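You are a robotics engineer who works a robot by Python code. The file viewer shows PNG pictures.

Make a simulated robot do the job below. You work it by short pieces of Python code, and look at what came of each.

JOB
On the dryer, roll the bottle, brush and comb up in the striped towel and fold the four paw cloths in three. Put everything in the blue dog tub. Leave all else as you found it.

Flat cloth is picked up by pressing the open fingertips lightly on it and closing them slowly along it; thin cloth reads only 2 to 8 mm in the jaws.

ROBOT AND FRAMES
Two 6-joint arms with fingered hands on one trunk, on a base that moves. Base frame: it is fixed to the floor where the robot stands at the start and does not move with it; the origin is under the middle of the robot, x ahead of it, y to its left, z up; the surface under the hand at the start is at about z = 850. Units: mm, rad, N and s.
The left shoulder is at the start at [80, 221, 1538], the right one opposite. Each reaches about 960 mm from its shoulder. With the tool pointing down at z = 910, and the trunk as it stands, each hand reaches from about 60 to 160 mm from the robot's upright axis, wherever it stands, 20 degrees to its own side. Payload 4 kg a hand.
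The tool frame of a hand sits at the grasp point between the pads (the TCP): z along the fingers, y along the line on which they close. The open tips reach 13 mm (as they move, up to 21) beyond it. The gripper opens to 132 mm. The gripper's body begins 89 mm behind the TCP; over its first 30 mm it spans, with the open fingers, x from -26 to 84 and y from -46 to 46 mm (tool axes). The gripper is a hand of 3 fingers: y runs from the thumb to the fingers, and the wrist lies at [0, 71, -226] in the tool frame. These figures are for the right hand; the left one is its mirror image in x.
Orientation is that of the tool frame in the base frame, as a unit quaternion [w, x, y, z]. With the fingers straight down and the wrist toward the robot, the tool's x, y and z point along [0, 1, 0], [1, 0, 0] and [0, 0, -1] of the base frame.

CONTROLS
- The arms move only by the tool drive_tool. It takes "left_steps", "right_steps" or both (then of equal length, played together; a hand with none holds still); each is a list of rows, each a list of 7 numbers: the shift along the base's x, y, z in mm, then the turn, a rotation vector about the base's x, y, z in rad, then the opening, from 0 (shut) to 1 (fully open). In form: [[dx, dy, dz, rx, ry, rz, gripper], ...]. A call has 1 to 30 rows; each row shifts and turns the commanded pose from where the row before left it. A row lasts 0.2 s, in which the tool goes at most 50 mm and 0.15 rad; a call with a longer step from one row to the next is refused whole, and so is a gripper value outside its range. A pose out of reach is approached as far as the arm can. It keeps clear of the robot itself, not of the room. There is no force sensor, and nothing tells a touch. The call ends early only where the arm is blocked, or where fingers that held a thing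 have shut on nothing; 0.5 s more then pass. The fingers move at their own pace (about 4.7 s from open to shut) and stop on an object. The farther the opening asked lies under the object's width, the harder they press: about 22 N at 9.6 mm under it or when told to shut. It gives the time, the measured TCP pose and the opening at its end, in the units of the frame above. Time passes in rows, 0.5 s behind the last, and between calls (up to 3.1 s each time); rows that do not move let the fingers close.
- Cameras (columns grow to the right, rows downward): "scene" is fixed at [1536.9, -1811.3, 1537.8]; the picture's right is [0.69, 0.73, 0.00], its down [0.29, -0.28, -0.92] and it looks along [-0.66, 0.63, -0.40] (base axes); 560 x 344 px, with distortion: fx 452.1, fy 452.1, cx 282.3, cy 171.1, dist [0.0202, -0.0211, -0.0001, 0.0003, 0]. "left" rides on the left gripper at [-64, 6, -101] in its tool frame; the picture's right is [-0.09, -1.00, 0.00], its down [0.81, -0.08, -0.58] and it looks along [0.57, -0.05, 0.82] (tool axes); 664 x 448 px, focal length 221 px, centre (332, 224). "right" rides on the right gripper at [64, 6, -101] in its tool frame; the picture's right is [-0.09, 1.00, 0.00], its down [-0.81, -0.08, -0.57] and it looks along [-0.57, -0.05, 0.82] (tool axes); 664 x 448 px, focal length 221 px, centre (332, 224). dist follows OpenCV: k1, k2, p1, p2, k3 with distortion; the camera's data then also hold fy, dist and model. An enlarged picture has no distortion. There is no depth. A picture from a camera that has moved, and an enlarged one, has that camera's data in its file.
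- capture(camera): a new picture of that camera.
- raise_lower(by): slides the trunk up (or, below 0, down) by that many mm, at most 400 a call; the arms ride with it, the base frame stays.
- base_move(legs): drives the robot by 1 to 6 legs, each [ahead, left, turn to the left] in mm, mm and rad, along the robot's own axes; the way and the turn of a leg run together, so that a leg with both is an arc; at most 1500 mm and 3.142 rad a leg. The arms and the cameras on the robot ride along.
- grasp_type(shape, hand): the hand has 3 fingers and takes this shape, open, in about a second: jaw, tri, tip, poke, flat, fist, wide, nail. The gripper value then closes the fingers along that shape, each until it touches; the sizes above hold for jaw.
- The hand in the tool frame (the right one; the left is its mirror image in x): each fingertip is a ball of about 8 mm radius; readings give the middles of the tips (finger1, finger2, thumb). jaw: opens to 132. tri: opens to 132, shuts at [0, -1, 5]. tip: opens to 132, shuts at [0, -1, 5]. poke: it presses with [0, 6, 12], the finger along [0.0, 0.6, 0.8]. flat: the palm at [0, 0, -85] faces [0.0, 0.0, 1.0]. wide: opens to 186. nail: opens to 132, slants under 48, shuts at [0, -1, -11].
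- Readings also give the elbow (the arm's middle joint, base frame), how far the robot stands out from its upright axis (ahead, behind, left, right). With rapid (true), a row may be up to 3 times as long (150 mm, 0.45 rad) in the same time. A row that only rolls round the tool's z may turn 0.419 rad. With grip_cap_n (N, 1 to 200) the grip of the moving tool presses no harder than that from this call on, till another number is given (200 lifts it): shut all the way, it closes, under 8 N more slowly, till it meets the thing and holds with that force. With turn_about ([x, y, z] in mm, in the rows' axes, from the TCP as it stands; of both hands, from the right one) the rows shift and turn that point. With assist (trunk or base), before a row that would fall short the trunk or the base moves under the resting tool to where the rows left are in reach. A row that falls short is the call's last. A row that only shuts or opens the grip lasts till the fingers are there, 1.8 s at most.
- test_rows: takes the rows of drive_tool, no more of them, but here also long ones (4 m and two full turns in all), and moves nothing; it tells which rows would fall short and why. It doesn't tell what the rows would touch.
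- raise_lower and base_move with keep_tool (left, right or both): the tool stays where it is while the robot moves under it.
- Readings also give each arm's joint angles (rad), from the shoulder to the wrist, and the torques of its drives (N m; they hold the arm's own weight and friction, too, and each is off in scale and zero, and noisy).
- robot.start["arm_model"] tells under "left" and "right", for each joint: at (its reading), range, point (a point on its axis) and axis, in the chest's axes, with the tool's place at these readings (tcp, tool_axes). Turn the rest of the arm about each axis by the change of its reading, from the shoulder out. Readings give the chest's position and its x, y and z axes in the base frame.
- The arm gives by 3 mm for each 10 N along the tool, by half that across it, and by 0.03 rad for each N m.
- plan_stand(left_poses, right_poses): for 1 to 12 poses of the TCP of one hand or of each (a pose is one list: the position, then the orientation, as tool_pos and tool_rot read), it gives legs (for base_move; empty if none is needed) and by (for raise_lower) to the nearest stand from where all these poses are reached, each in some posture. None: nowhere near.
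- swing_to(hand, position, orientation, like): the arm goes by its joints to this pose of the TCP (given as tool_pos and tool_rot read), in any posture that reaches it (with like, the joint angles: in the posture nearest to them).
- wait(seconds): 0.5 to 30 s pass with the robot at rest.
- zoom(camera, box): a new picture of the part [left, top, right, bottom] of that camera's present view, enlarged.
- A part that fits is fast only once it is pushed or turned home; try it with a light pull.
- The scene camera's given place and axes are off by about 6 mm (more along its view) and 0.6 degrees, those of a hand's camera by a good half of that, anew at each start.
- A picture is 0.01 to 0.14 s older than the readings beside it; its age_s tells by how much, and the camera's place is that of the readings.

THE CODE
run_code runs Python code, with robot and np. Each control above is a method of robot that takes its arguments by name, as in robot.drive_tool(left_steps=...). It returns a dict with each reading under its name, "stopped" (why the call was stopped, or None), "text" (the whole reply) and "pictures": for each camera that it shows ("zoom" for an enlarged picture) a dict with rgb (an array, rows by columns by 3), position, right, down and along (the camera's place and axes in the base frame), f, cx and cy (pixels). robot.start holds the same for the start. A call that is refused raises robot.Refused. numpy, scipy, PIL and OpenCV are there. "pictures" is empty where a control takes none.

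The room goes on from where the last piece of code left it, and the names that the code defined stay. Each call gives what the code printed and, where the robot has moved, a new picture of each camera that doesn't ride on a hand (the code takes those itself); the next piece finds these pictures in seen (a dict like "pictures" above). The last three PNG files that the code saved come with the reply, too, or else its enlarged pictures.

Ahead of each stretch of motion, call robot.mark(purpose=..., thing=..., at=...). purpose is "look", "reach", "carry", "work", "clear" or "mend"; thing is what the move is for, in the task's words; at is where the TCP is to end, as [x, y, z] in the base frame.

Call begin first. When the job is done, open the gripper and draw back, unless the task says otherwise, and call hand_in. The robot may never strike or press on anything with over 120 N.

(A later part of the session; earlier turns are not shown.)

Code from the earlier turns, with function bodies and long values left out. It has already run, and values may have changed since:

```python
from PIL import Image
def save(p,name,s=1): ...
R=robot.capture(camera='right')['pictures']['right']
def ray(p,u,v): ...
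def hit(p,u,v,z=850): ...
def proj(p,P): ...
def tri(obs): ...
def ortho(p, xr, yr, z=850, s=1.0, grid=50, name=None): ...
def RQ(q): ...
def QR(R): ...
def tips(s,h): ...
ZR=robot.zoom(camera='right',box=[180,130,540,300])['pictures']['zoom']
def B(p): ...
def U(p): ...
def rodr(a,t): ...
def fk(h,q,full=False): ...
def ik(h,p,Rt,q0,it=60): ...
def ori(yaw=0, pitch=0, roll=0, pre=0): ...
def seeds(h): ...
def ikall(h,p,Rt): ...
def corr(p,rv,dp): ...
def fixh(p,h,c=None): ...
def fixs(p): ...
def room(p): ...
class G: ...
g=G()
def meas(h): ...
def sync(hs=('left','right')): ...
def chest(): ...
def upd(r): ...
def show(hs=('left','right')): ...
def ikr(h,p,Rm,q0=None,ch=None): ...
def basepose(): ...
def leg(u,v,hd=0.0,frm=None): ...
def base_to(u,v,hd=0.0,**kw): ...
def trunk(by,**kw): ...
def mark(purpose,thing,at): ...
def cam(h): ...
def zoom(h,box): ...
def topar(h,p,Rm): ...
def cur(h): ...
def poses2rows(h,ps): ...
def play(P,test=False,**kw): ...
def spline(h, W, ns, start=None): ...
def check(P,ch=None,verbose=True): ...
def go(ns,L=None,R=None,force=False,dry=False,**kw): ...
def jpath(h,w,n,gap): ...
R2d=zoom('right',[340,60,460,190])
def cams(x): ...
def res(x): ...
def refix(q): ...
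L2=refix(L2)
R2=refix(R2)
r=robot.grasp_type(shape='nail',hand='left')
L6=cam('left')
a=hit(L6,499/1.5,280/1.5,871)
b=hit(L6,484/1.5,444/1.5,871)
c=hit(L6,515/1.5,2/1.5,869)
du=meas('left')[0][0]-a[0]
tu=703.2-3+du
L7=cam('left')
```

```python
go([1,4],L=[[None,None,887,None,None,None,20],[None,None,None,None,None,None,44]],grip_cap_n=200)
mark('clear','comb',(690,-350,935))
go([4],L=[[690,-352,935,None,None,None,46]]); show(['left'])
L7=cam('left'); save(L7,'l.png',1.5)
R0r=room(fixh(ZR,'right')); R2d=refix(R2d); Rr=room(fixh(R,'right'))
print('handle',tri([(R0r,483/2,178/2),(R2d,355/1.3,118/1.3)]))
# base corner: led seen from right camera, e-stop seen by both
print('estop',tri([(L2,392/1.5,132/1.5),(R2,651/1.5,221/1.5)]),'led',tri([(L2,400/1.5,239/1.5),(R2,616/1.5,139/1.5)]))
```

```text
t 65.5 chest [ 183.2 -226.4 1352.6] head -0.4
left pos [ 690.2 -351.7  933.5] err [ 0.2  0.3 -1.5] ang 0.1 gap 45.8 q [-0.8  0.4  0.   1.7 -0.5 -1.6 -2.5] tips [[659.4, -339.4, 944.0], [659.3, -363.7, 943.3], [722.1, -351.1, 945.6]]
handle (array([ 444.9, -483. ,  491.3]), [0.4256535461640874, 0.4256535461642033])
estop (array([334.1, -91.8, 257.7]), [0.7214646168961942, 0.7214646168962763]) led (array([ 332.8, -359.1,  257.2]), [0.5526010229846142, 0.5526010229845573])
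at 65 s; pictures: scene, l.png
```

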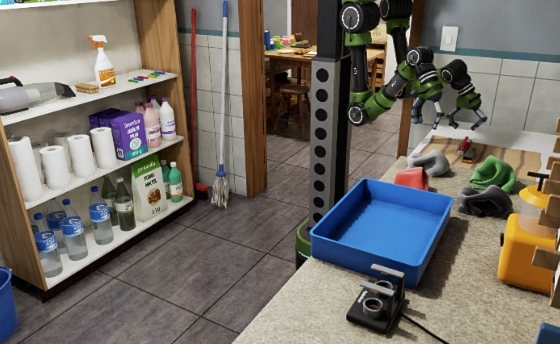

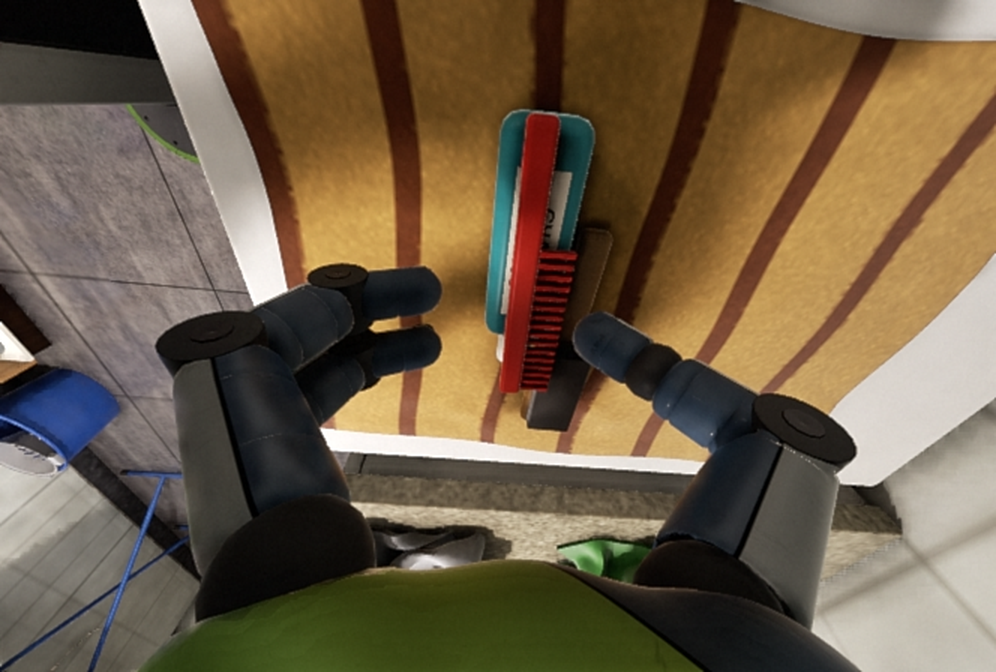

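```python
a=ortho(R2,(-150,650),(-650,150),z=257,s=1,grid=50); b=ortho(R2,(-150,650),(-650,150),z=80,s=1,grid=50)
def cat(ims,name):
    W=sum(i.width for i in ims);H=max(i.height for i in ims); o=Image.new('RGB',(W,H)); x=0
    for i in ims: o.paste(i,(x,0)); x+=i.width
    o.save(name)
cat([a,b],'a.png')
```

```text
at 65 s; pictures: a.png
```

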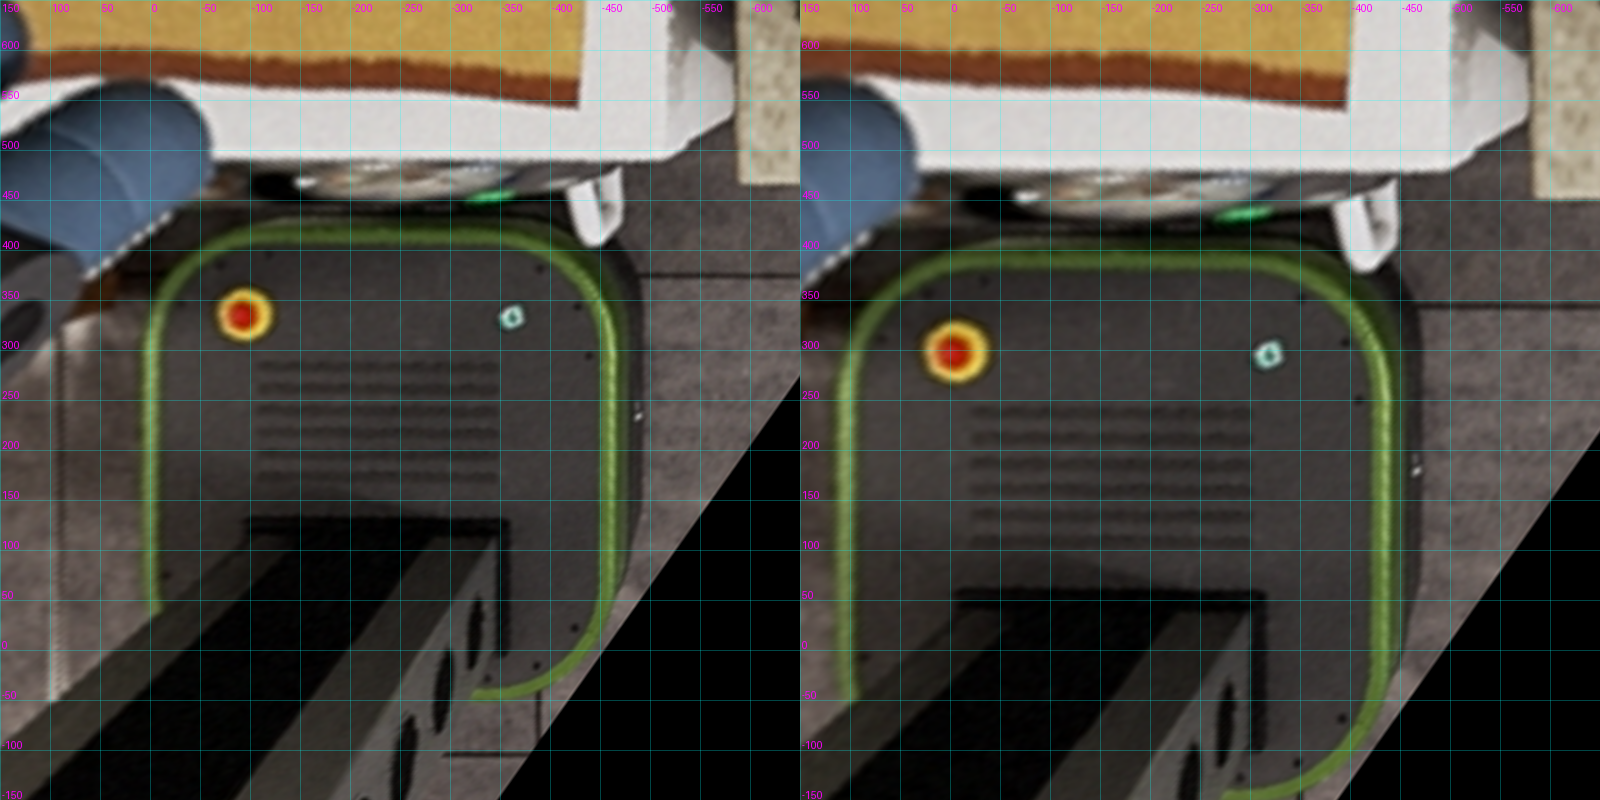

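```python
for cz in (1352,1310):
  ch=(np.array([147,-385,cz]),np.eye(3)); print(cz)
  for h,v,y in (('left',-297,-180),('right',-473,180)):
    for u,z,p in [(580,862,0),(680,930,-20),(730,895,-40),(950,862,0),(950,862,10),(850,950,10),(640,880,30),(720,875,0)]:
      q,e,a=ikr(h,(u,v,z),ori(y,p),ch=ch); print('  ',h,u,z,p,q.round(2).tolist(),round(e,1),round(a,3))
ortho(L2,(520,620),(-560,-220),z=851,s=3,grid=20,name='a.png')
```

```text
1352
   left 580 862 0 [-0.44, -0.13, 0.0, 2.14, -0.28, -1.37, -2.74] 0.0 0.0
   left 680 930 -20 [-0.28, 0.38, 0.0, 1.74, -0.1, -1.79, -2.9] 0.1 0.0
   left 730 895 -40 [-0.22, 0.69, 0.0, 1.06, 0.0, -1.75, -2.92] 0.0 0.0
   left 950 862 0 [-0.2, 1.05, 0.0, 0.3, -0.21, -0.67, -2.83] 0.0 0.0
   left 950 862 10 [-0.21, 0.78, 0.0, 0.78, -0.25, -0.72, -2.82] 0.0 0.0
   left 850 950 10 [-0.25, 0.5, 0.0, 1.54, -0.21, -1.19, -2.9] 0.0 0.0
   left 640 880 30 [-0.5, -0.27, 0.0, 2.12, -0.68, -0.8, -2.44] 0.0 0.0
   left 720 875 0 [-0.3, 0.22, 0.0, 1.77, -0.2, -1.32, -2.86] 0.0 0.0
   right 580 862 0 [-0.43, -0.13, 0.0, 2.14, -0.28, -1.37, -2.74] 0.0 0.0
   right 680 930 -20 [-0.28, 0.38, 0.0, 1.74, -0.09, -1.79, -2.9] 0.1 0.0
   right 730 895 -40 [-0.22, 0.69, 0.0, 1.06, 0.0, -1.75, -2.92] 0.0 0.0
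   right 950 862 0 [-0.2, 1.05, 0.0, 0.3, -0.2, -0.68, -2.83] 0.0 0.0
   right 950 862 10 [-0.21, 0.78, 0.0, 0.78, -0.25, -0.72, -2.82] 0.0 0.0
   right 850 950 10 [-0.25, 0.49, 0.0, 1.54, -0.21, -1.19, -2.9] 0.0 0.0
   right 640 880 30 [-0.5, -0.27, 0.0, 2.12, -0.68, -0.8, -2.44] 0.0 0.0
   right 720 875 0 [-0.3, 0.22, 0.0, 1.77, -0.2, -1.32, -2.86] 0.0 0.0
1310
   left 580 862 0 [-0.44, -0.08, 0.0, 2.22, -0.27, -1.5, -2.78] 0.0 0.0
   left 680 930 -20 [-0.28, 0.43, 0.0, 1.79, -0.1, -1.89, -2.91] 0.0 0.0
   left 730 895 -40 [-0.22, 0.71, 0.0, 1.15, 0.0, -1.86, -2.92] 0.0 0.0
   left 950 862 0 [-0.2, 0.95, 0.0, 0.62, -0.16, -0.89, -2.88] 0.0 0.0
   left 950 862 10 [-0.21, 0.77, 0.0, 0.92, -0.22, -0.84, -2.86] 0.0 0.0
   left 850 950 10 [-0.25, 0.54, 0.0, 1.59, -0.2, -1.28, -2.92] 0.0 0.0
   left 640 880 30 [-0.5, -0.24, 0.0, 2.22, -0.61, -0.91, -2.55] 0.0 0.0
   left 720 875 0 [-0.3, 0.26, 0.0, 1.85, -0.19, -1.44, -2.88] 0.0 0.0
   right 580 862 0 [-0.43, -0.08, 0.0, 2.22, -0.27, -1.5, -2.78] 0.0 0.0
   right 680 930 -20 [-0.28, 0.43, 0.0, 1.79, -0.1, -1.89, -2.91] 0.0 0.0
   right 730 895 -40 [-0.22, 0.71, 0.0, 1.15, 0.0, -1.86, -2.92] 0.0 0.0
   right 950 862 0 [-0.2, 0.95, 0.0, 0.62, -0.16, -0.89, -2.88] 0.0 0.0
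   right 950 862 10 [-0.21, 0.77, 0.0, 0.92, -0.22, -0.84, -2.86] 0.0 0.0
   right 850 950 10 [-0.25, 0.54, 0.0, 1.59, -0.2, -1.28, -2.92] 0.0 0.0
   right 640 880 30 [-0.5, -0.24, 0.0, 2.22, -0.61, -0.91, -2.55] 0.0 0.0
   right 720 875 0 [-0.3, 0.26, 0.0, 1.85, -0.19, -1.44, -2.88] 0.0 0.0
at 65 s; pictures: a.png
```

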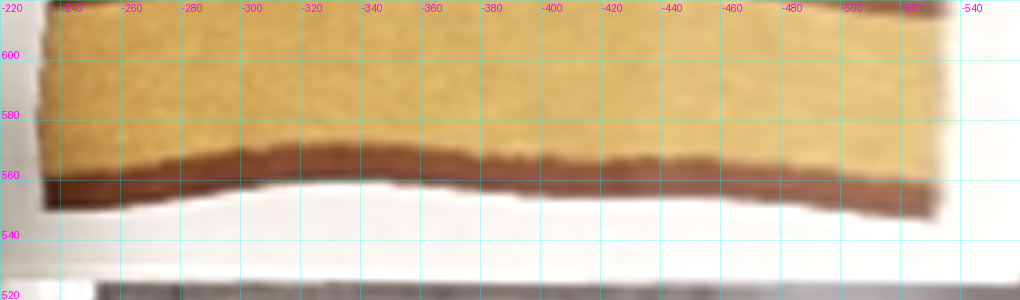

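```python
mark('reach','striped towel',(580,-297,863))
r=robot.grasp_type(shape='jaw',hand='left'); upd(r); g.grip['left']=1.0
b=basepose(); print(b)
l1=leg(143,b[1]-8,0); l2=leg(143,-385,0,frm=[143,b[1]-8,0])
r=robot.base_move(legs=[l1,l2],keep_tool='both'); upd(r); sync(); show()
go([14,5],L=[[584,-297,905,-180,0,0,52],[580,-297,880,-180,0,0,32]],R=[[578,-478,910,178,0,0,34],[576,-473,880,180,0,0,32]]); show()
L8=cam('left');R8=cam('right');save(L8,'l.png',1.3);save(R8,'r.png',1.3)
```

```text
[ 179.  -226.3   -0. ]
t 71.2 chest [ 147.  -383.5 1352.6] head -0.1
left pos [ 690.  -351.8  933.7] err [0. 0. 0.] ang 0.0 gap 132.0 q [-0.4  0.3  0.   1.9 -0.3 -1.5 -2.8] tips [[616.4, -340.6, 929.2], [616.2, -363.5, 928.1], [764.7, -351.7, 929.5]]
right pos [ 585.6 -559.5 1007.2] err [0. 0. 0.] ang 0.0 gap 59.4 q [-0.3  0.1  0.   2.4 -0.5 -1.9 -2.7] tips [[546.1, -551.0, 1002.4], [558.3, -529.9, 1002.1], [619.8, -578.5, 1002.5]]
t 76.1 chest [ 146.  -383.6 1352.6] head -0.1
left pos [ 579.8 -297.1  879.9] err [-0.2 -0.1 -0.1] ang 0.1 gap 31.7 q [-0.4 -0.1  0.   2.2 -0.3 -1.4 -2.8] tips [[556.0, -285.2, 875.3], [555.9, -309.3, 875.0], [604.6, -297.3, 876.6]]
right pos [ 575.9 -473.2  880.1] err [-0.1 -0.2  0.1] ang 0.4 gap 34.8 q [-0.4 -0.1  0.   2.2 -0.3 -1.4 -2.7] tips [[552.1, -484.9, 875.4], [552.3, -460.4, 875.5], [601.4, -473.9, 876.3]]
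at 76 s; pictures: scene, l.png, r.png
```

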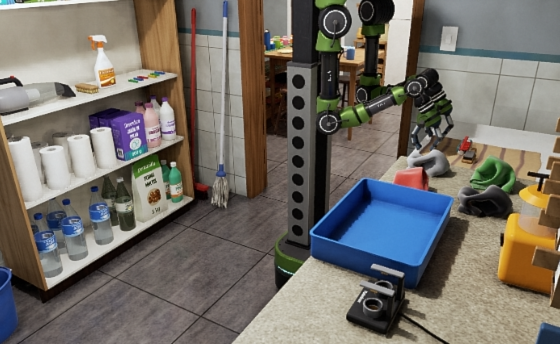

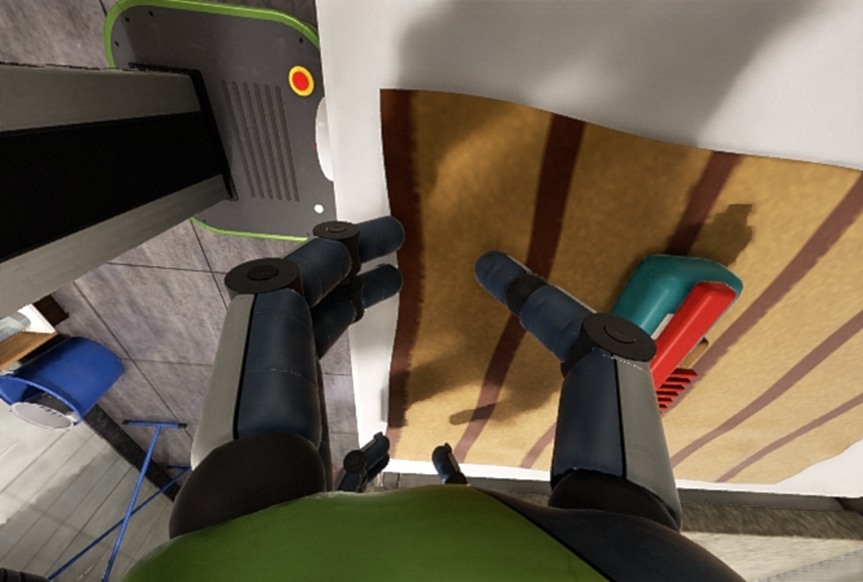

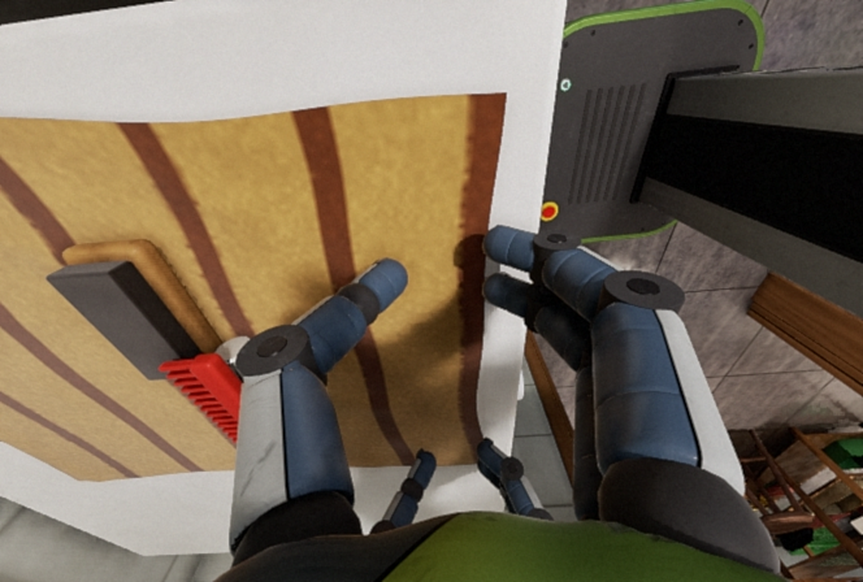

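```python
go([3,1],L=[[583,-297,861.8],[]],R=[[579.5,-473,861.8],[]]); show()
mark('work','striped towel',(720,-297,895))
go([9,2],L=[[597,-297,861.8,None,None,None,0],[]],R=[[594.5,-473,861.8,None,None,None,0],[]]); show()
L8=zoom('left',[200,120,480,340]);R8=zoom('right',[190,120,470,340]);save(L8,'l.png',1.3);save(R8,'r.png',1.3)
```

```text
t 77.6 chest [ 144.3 -383.5 1352.7] head -0.0
left pos [ 582.9 -298.   865. ] err [-0.1 -1.   3.2] ang 0.2 gap 31.9 q [-0.4 -0.1  0.   2.1 -0.3 -1.4 -2.7] tips [[559.1, -286.0, 860.4], [558.9, -310.1, 860.1], [607.6, -298.2, 861.6]]
right pos [ 579.5 -473.1  864.3] err [ 0.  -0.1  2.5] ang 0.4 gap 28.8 q [-0.4 -0.1  0.   2.1 -0.3 -1.4 -2.7] tips [[558.0, -485.1, 860.5], [558.8, -460.9, 859.9], [599.6, -473.7, 861.6]]
t 80.9 chest [ 145.1 -383.6 1352.7] head -0.1
left pos [ 597.1 -298.8  863.1] err [ 0.1 -1.8  1.3] ang 0.2 gap 5.1 q [-0.4 -0.1  0.   2.1 -0.3 -1.4 -2.8] tips [[592.0, -286.1, 860.7], [593.6, -311.3, 861.1], [600.2, -298.6, 863.5]]
right pos [ 594.9 -473.5  863.4] err [ 0.4 -0.5  1.6] ang 0.2 gap 2.6 q [-0.4 -0.1  0.   2.1 -0.3 -1.4 -2.8] tips [[590.6, -485.6, 860.5], [590.0, -462.0, 860.3], [597.1, -474.5, 863.6]]
at 81 s; pictures: scene, l.png, r.png
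```

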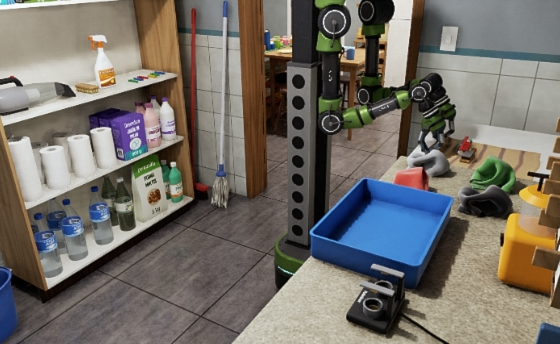

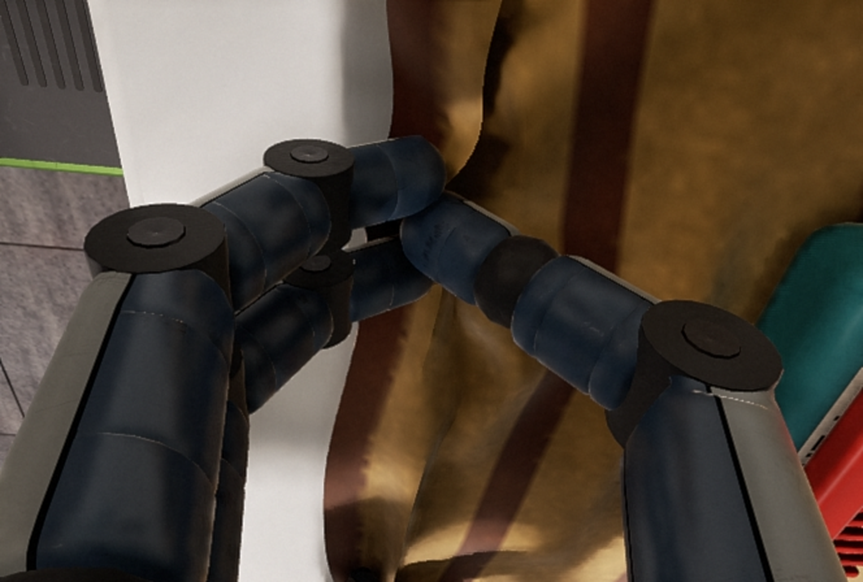

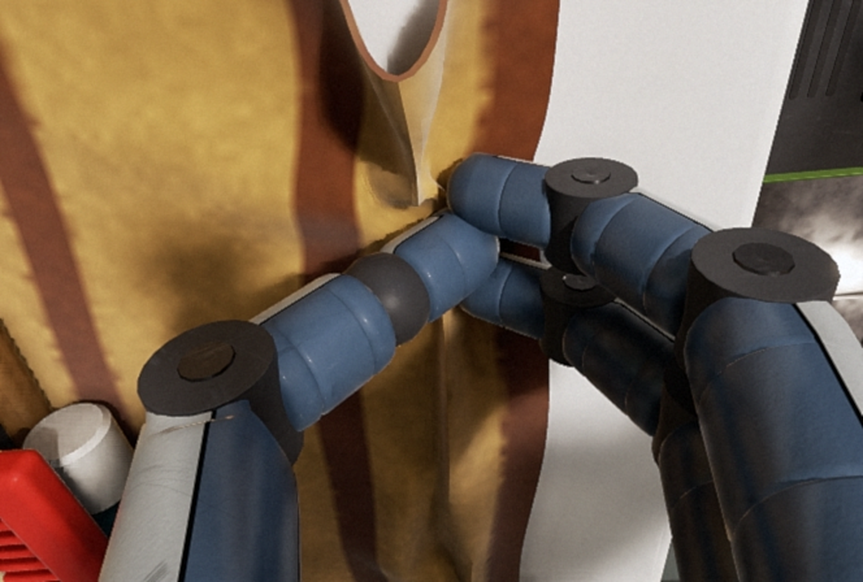

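```python
go([5],L=[[606,-297,895,-180,-5]],R=[[604,-473,895,180,-5]]); show()
L8=cam('left');R8=cam('right');save(L8,'l.png',1.3);save(R8,'r.png',1.3)
save(zoom('scene',[410,110,510,180]),'a.png',1.6)
```

```text
STOPPED: stopped in row 5 (left hand): the held thing left the tool; the commanded pose is now the measured one
t 82.5 chest [ 146.3 -383.6 1352.6] head -0.1
left pos [ 606.2 -297.7  894.9] err [0. 0. 0.] ang 0.0 gap 0.0 q [-0.4  0.   0.   2.1 -0.2 -1.5 -2.8] tips [[602.1, -286.1, 891.3], [603.0, -310.7, 890.7], [610.1, -297.5, 892.9]]
right pos [ 604.6 -473.6  895.7] err [0. 0. 0.] ang 0.0 gap 2.0 q [-0.4  0.   0.   2.1 -0.2 -1.6 -2.8] tips [[599.8, -485.8, 894.2], [599.4, -462.1, 893.1], [604.8, -474.1, 896.3]]
at 83 s; pictures: scene, l.png, r.png, a.png
```

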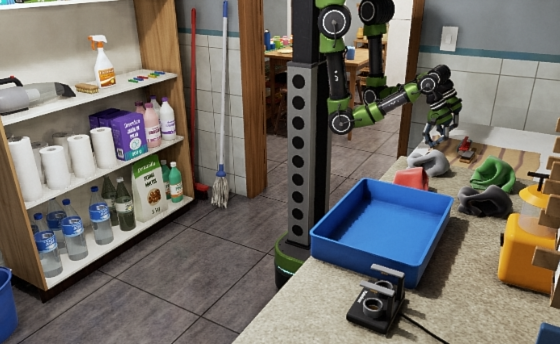

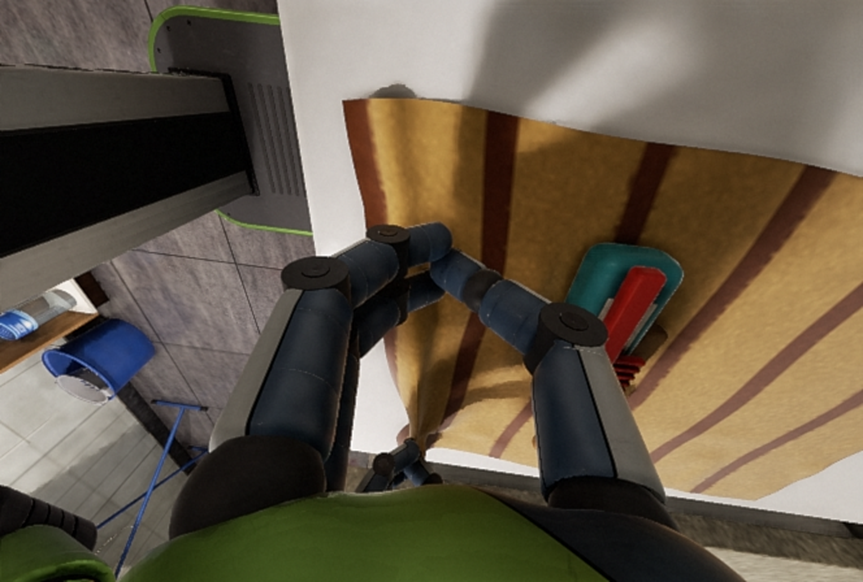

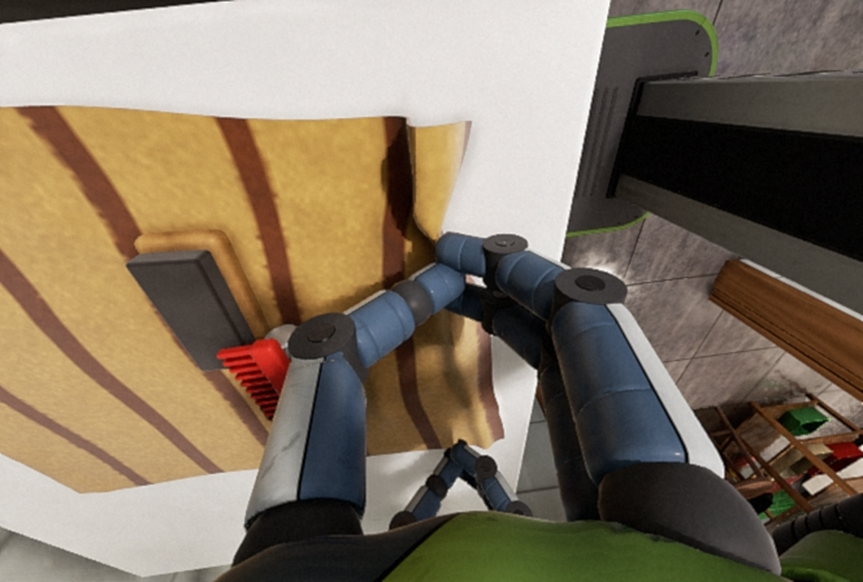

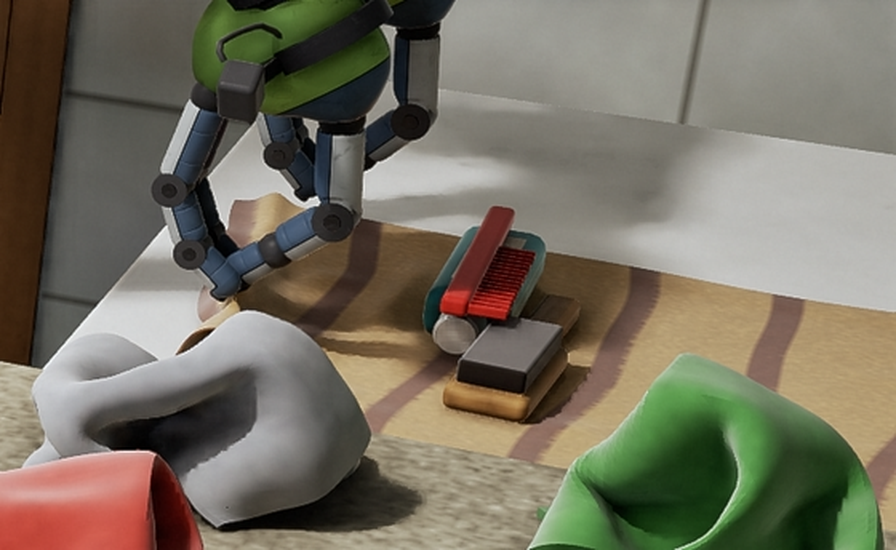

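```python
a=ortho(L8,(520,700),(-480,-210),z=853,s=3,grid=20); b=ortho(R8,(520,700),(-560,-220),z=853,s=3,grid=20); a.save('a.png'); b.save('b.png')
save(zoom('right',[270,150,430,400]),'r.png',1.6)
```

```text
at 83 s; pictures: a.png, b.png, r.png
```

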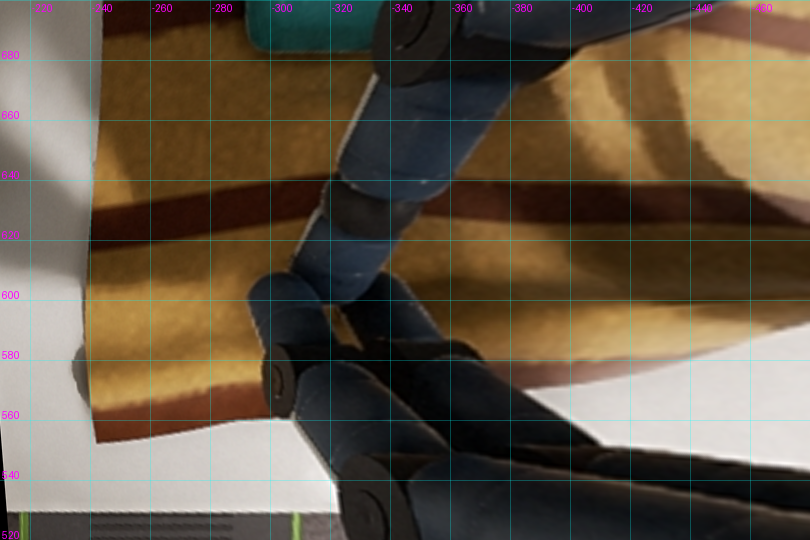

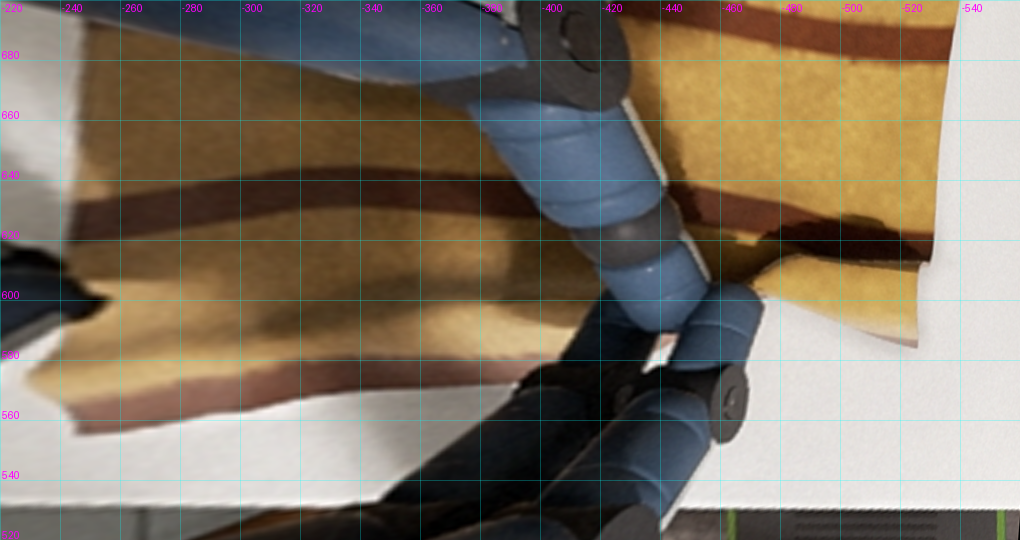

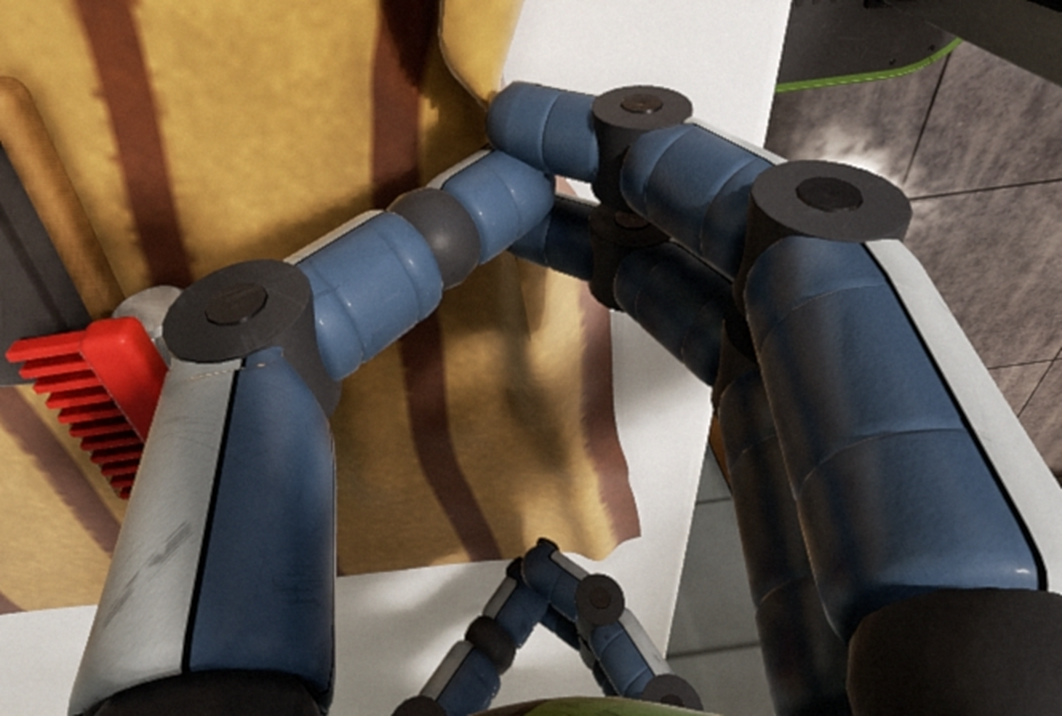

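```python
mark('mend','striped towel',(594,-297,862))
go([8,3,1],L=[[595,-297,885,-180,-2,0,48],[595,-297,861.8,-180,-2,0,48],[]]); show(['left'])
go([11,2],L=[[612,-297,862.0,None,None,None,0],[]]); show(['left'])
L8=zoom('left',[200,120,480,340]);save(L8,'l.png',1.3)
```

```text
t 85.2 chest [ 145.3 -383.7 1352.8] head -0.1
left pos [ 595.6 -297.4  864.9] err [ 0.6 -0.4  3.1] ang 0.6 gap 47.5 q [-0.4 -0.1  0.   2.1 -0.3 -1.4 -2.8] tips [[563.6, -284.9, 860.8], [563.3, -308.9, 861.3], [627.8, -298.1, 860.2]]
t 88.5 chest [ 146.  -383.6 1352.7] head -0.1
left pos [ 611.6 -297.1  862.8] err [-0.4 -0.1  0.8] ang 0.2 gap 7.9 q [-0.4 -0.   0.   2.1 -0.2 -1.4 -2.8] tips [[605.3, -285.0, 860.1], [604.8, -308.9, 860.0], [618.0, -296.9, 862.3]]
at 89 s; pictures: scene, l.png
```

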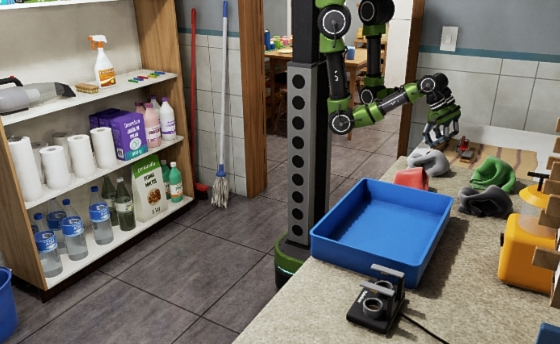

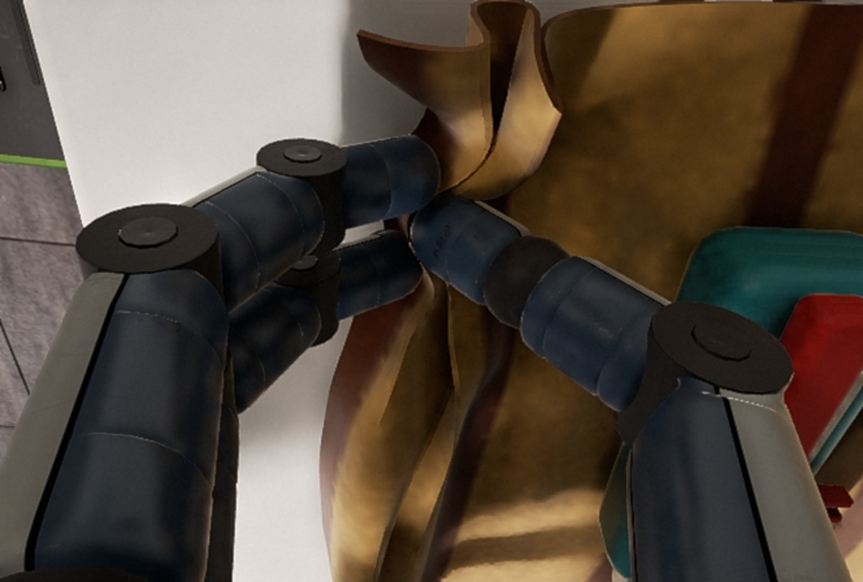

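```python
mark('work','striped towel',(705,-297,907))
go([5,5,6],L=[[634,-297,895,-180,-8],[668,-297,914,-180,-15],[704,-297,908,-180,-24]],R=[[636,-472,925,180,-10],[690,-471,935,180,-20],[746,-471,897,180,-30]]); show()
L8=cam('left');R8=cam('right');save(L8,'l.png',1.3);save(R8,'r.png',1.3)
save(zoom('scene',[420,105,520,175]),'a.png',1.6)
```

```text
t 92.3 chest [ 148.4 -383.5 1352.6] head -0.1
left pos [ 704.3 -296.9  907.8] err [ 0.3  0.1 -0.2] ang 0.3 gap 6.8 q [-0.3  0.4  0.   1.6 -0.1 -1.7 -2.9] tips [[697.5, -284.8, 907.7], [696.9, -308.7, 907.8], [708.1, -296.7, 905.7]]
right pos [ 746.1 -470.6  897.1] err [0.1 0.4 0.1] ang 0.3 gap 2.0 q [-0.2  0.6  0.   1.2 -0.  -1.7 -2.9] tips [[741.1, -482.8, 897.8], [740.3, -459.1, 896.9], [746.5, -471.1, 897.6]]
at 93 s; pictures: scene, l.png, r.png, a.png
```

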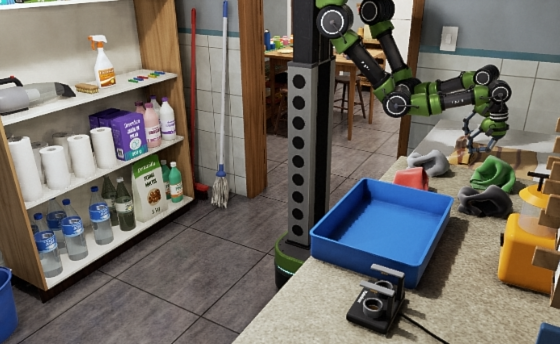

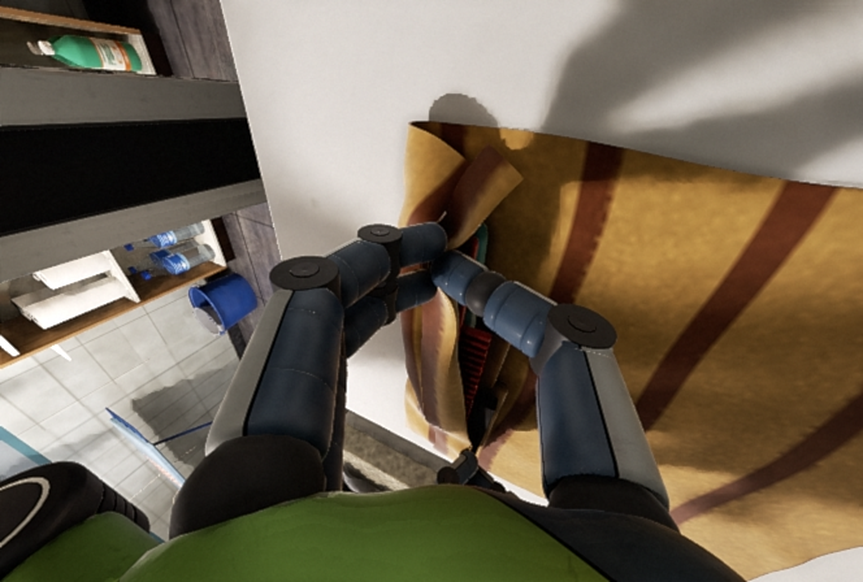

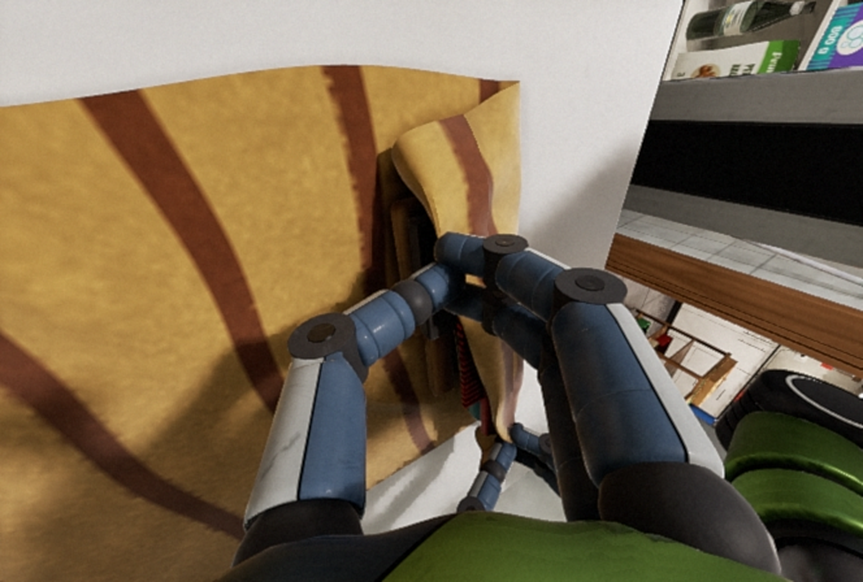

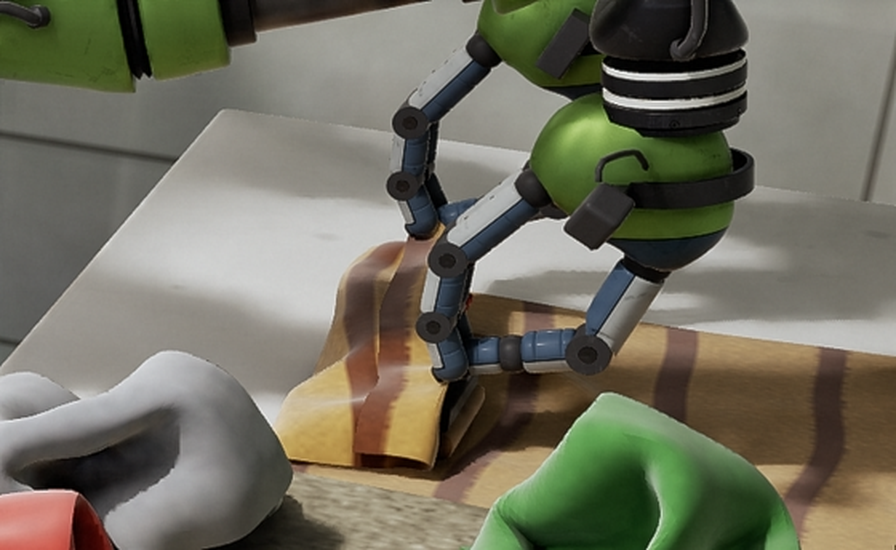

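```python
go([3],L=[[712,-298,906,-180,-28]],R=[[760,-468,891,180,-32]])
go([3,4,3],L=[[722,-298,905,None,-28,None,16],[752,-298,899,None,-25,None,34],[775,-298,925,None,-15,None,40]],R=[[770,-468,887,None,-32,None,16],[792,-470,884,None,-28,None,34],[805,-472,920,None,-15,None,40]]); show()
L8=cam('left');R8=cam('right');save(L8,'l.png',1.3);save(R8,'r.png',1.3)
save(zoom('scene',[420,105,520,175]),'a.png',1.6)
```

```text
t 100.1 chest [ 149.  -383.6 1352.6] head -0.1
left pos [ 775.3 -297.6  925. ] err [ 0.3  0.4 -0. ] ang 0.3 gap 37.6 q [-0.2  0.6  0.   1.5 -0.1 -1.6 -2.9] tips [[746.7, -285.9, 927.0], [747.6, -309.0, 926.9], [801.7, -297.5, 912.8]]
right pos [ 805.1 -471.7  919.3] err [ 0.1  0.3 -0.7] ang 0.4 gap 39.8 q [-0.2  0.6  0.   1.3 -0.1 -1.5 -2.9] tips [[776.8, -483.5, 920.6], [776.3, -460.0, 921.4], [831.7, -471.1, 908.4]]
at 100 s; pictures: scene, l.png, r.png, a.png
```

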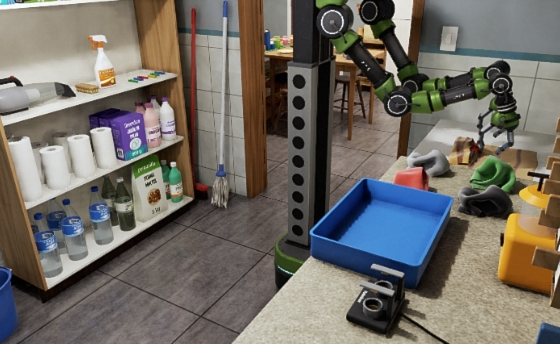

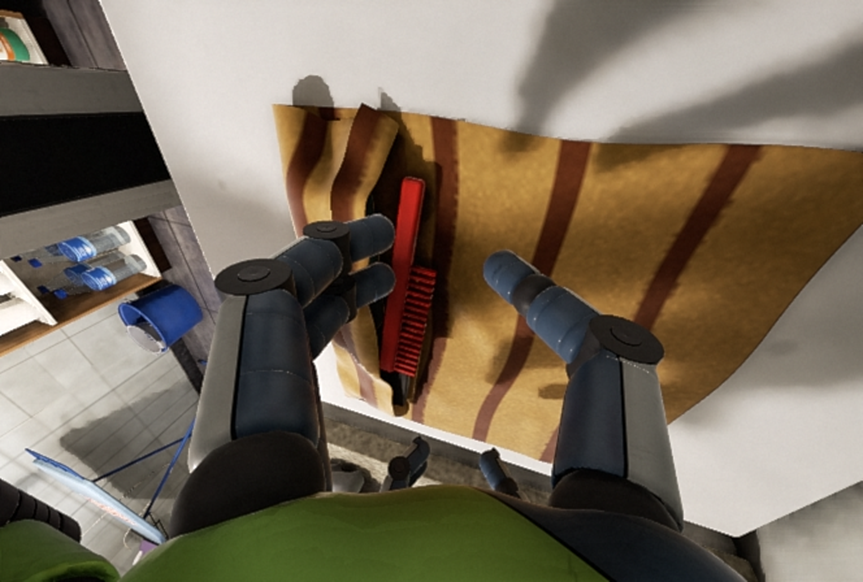

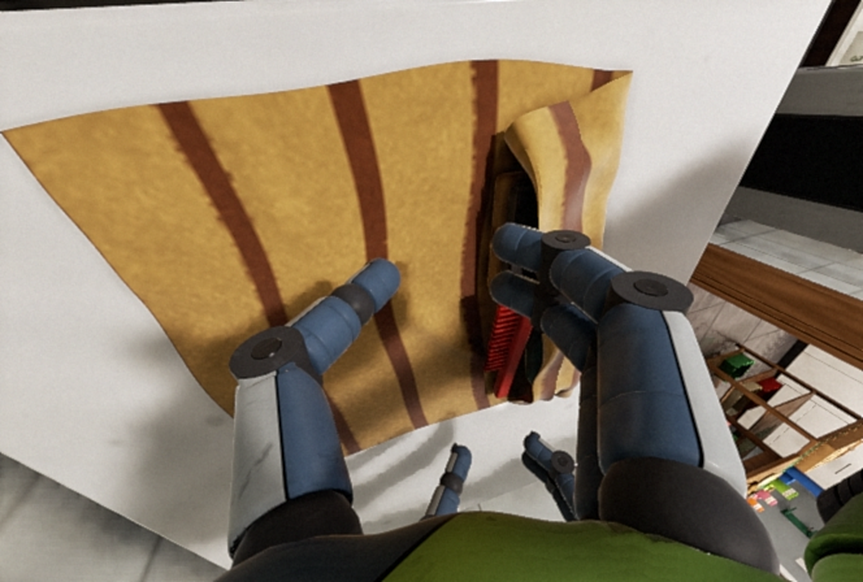

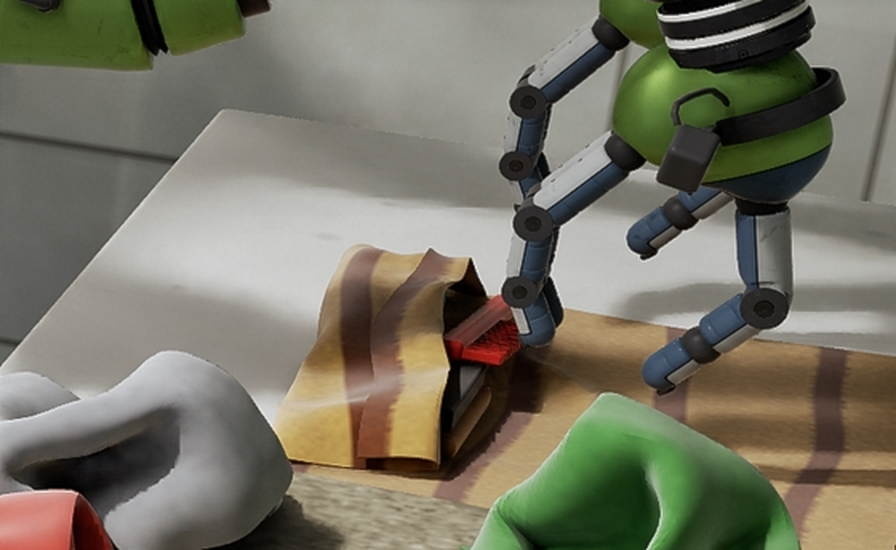

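```python
La=zoom('left',[190,50,400,330]);Ra=zoom('right',[330,30,520,330]);save(La,'l.png',2);save(Ra,'r.png',2)
Sa=zoom('scene',[445,128,490,168]);save(Sa,'a.png',2)
```

```text
at 100 s; pictures: l.png, r.png, a.png
```

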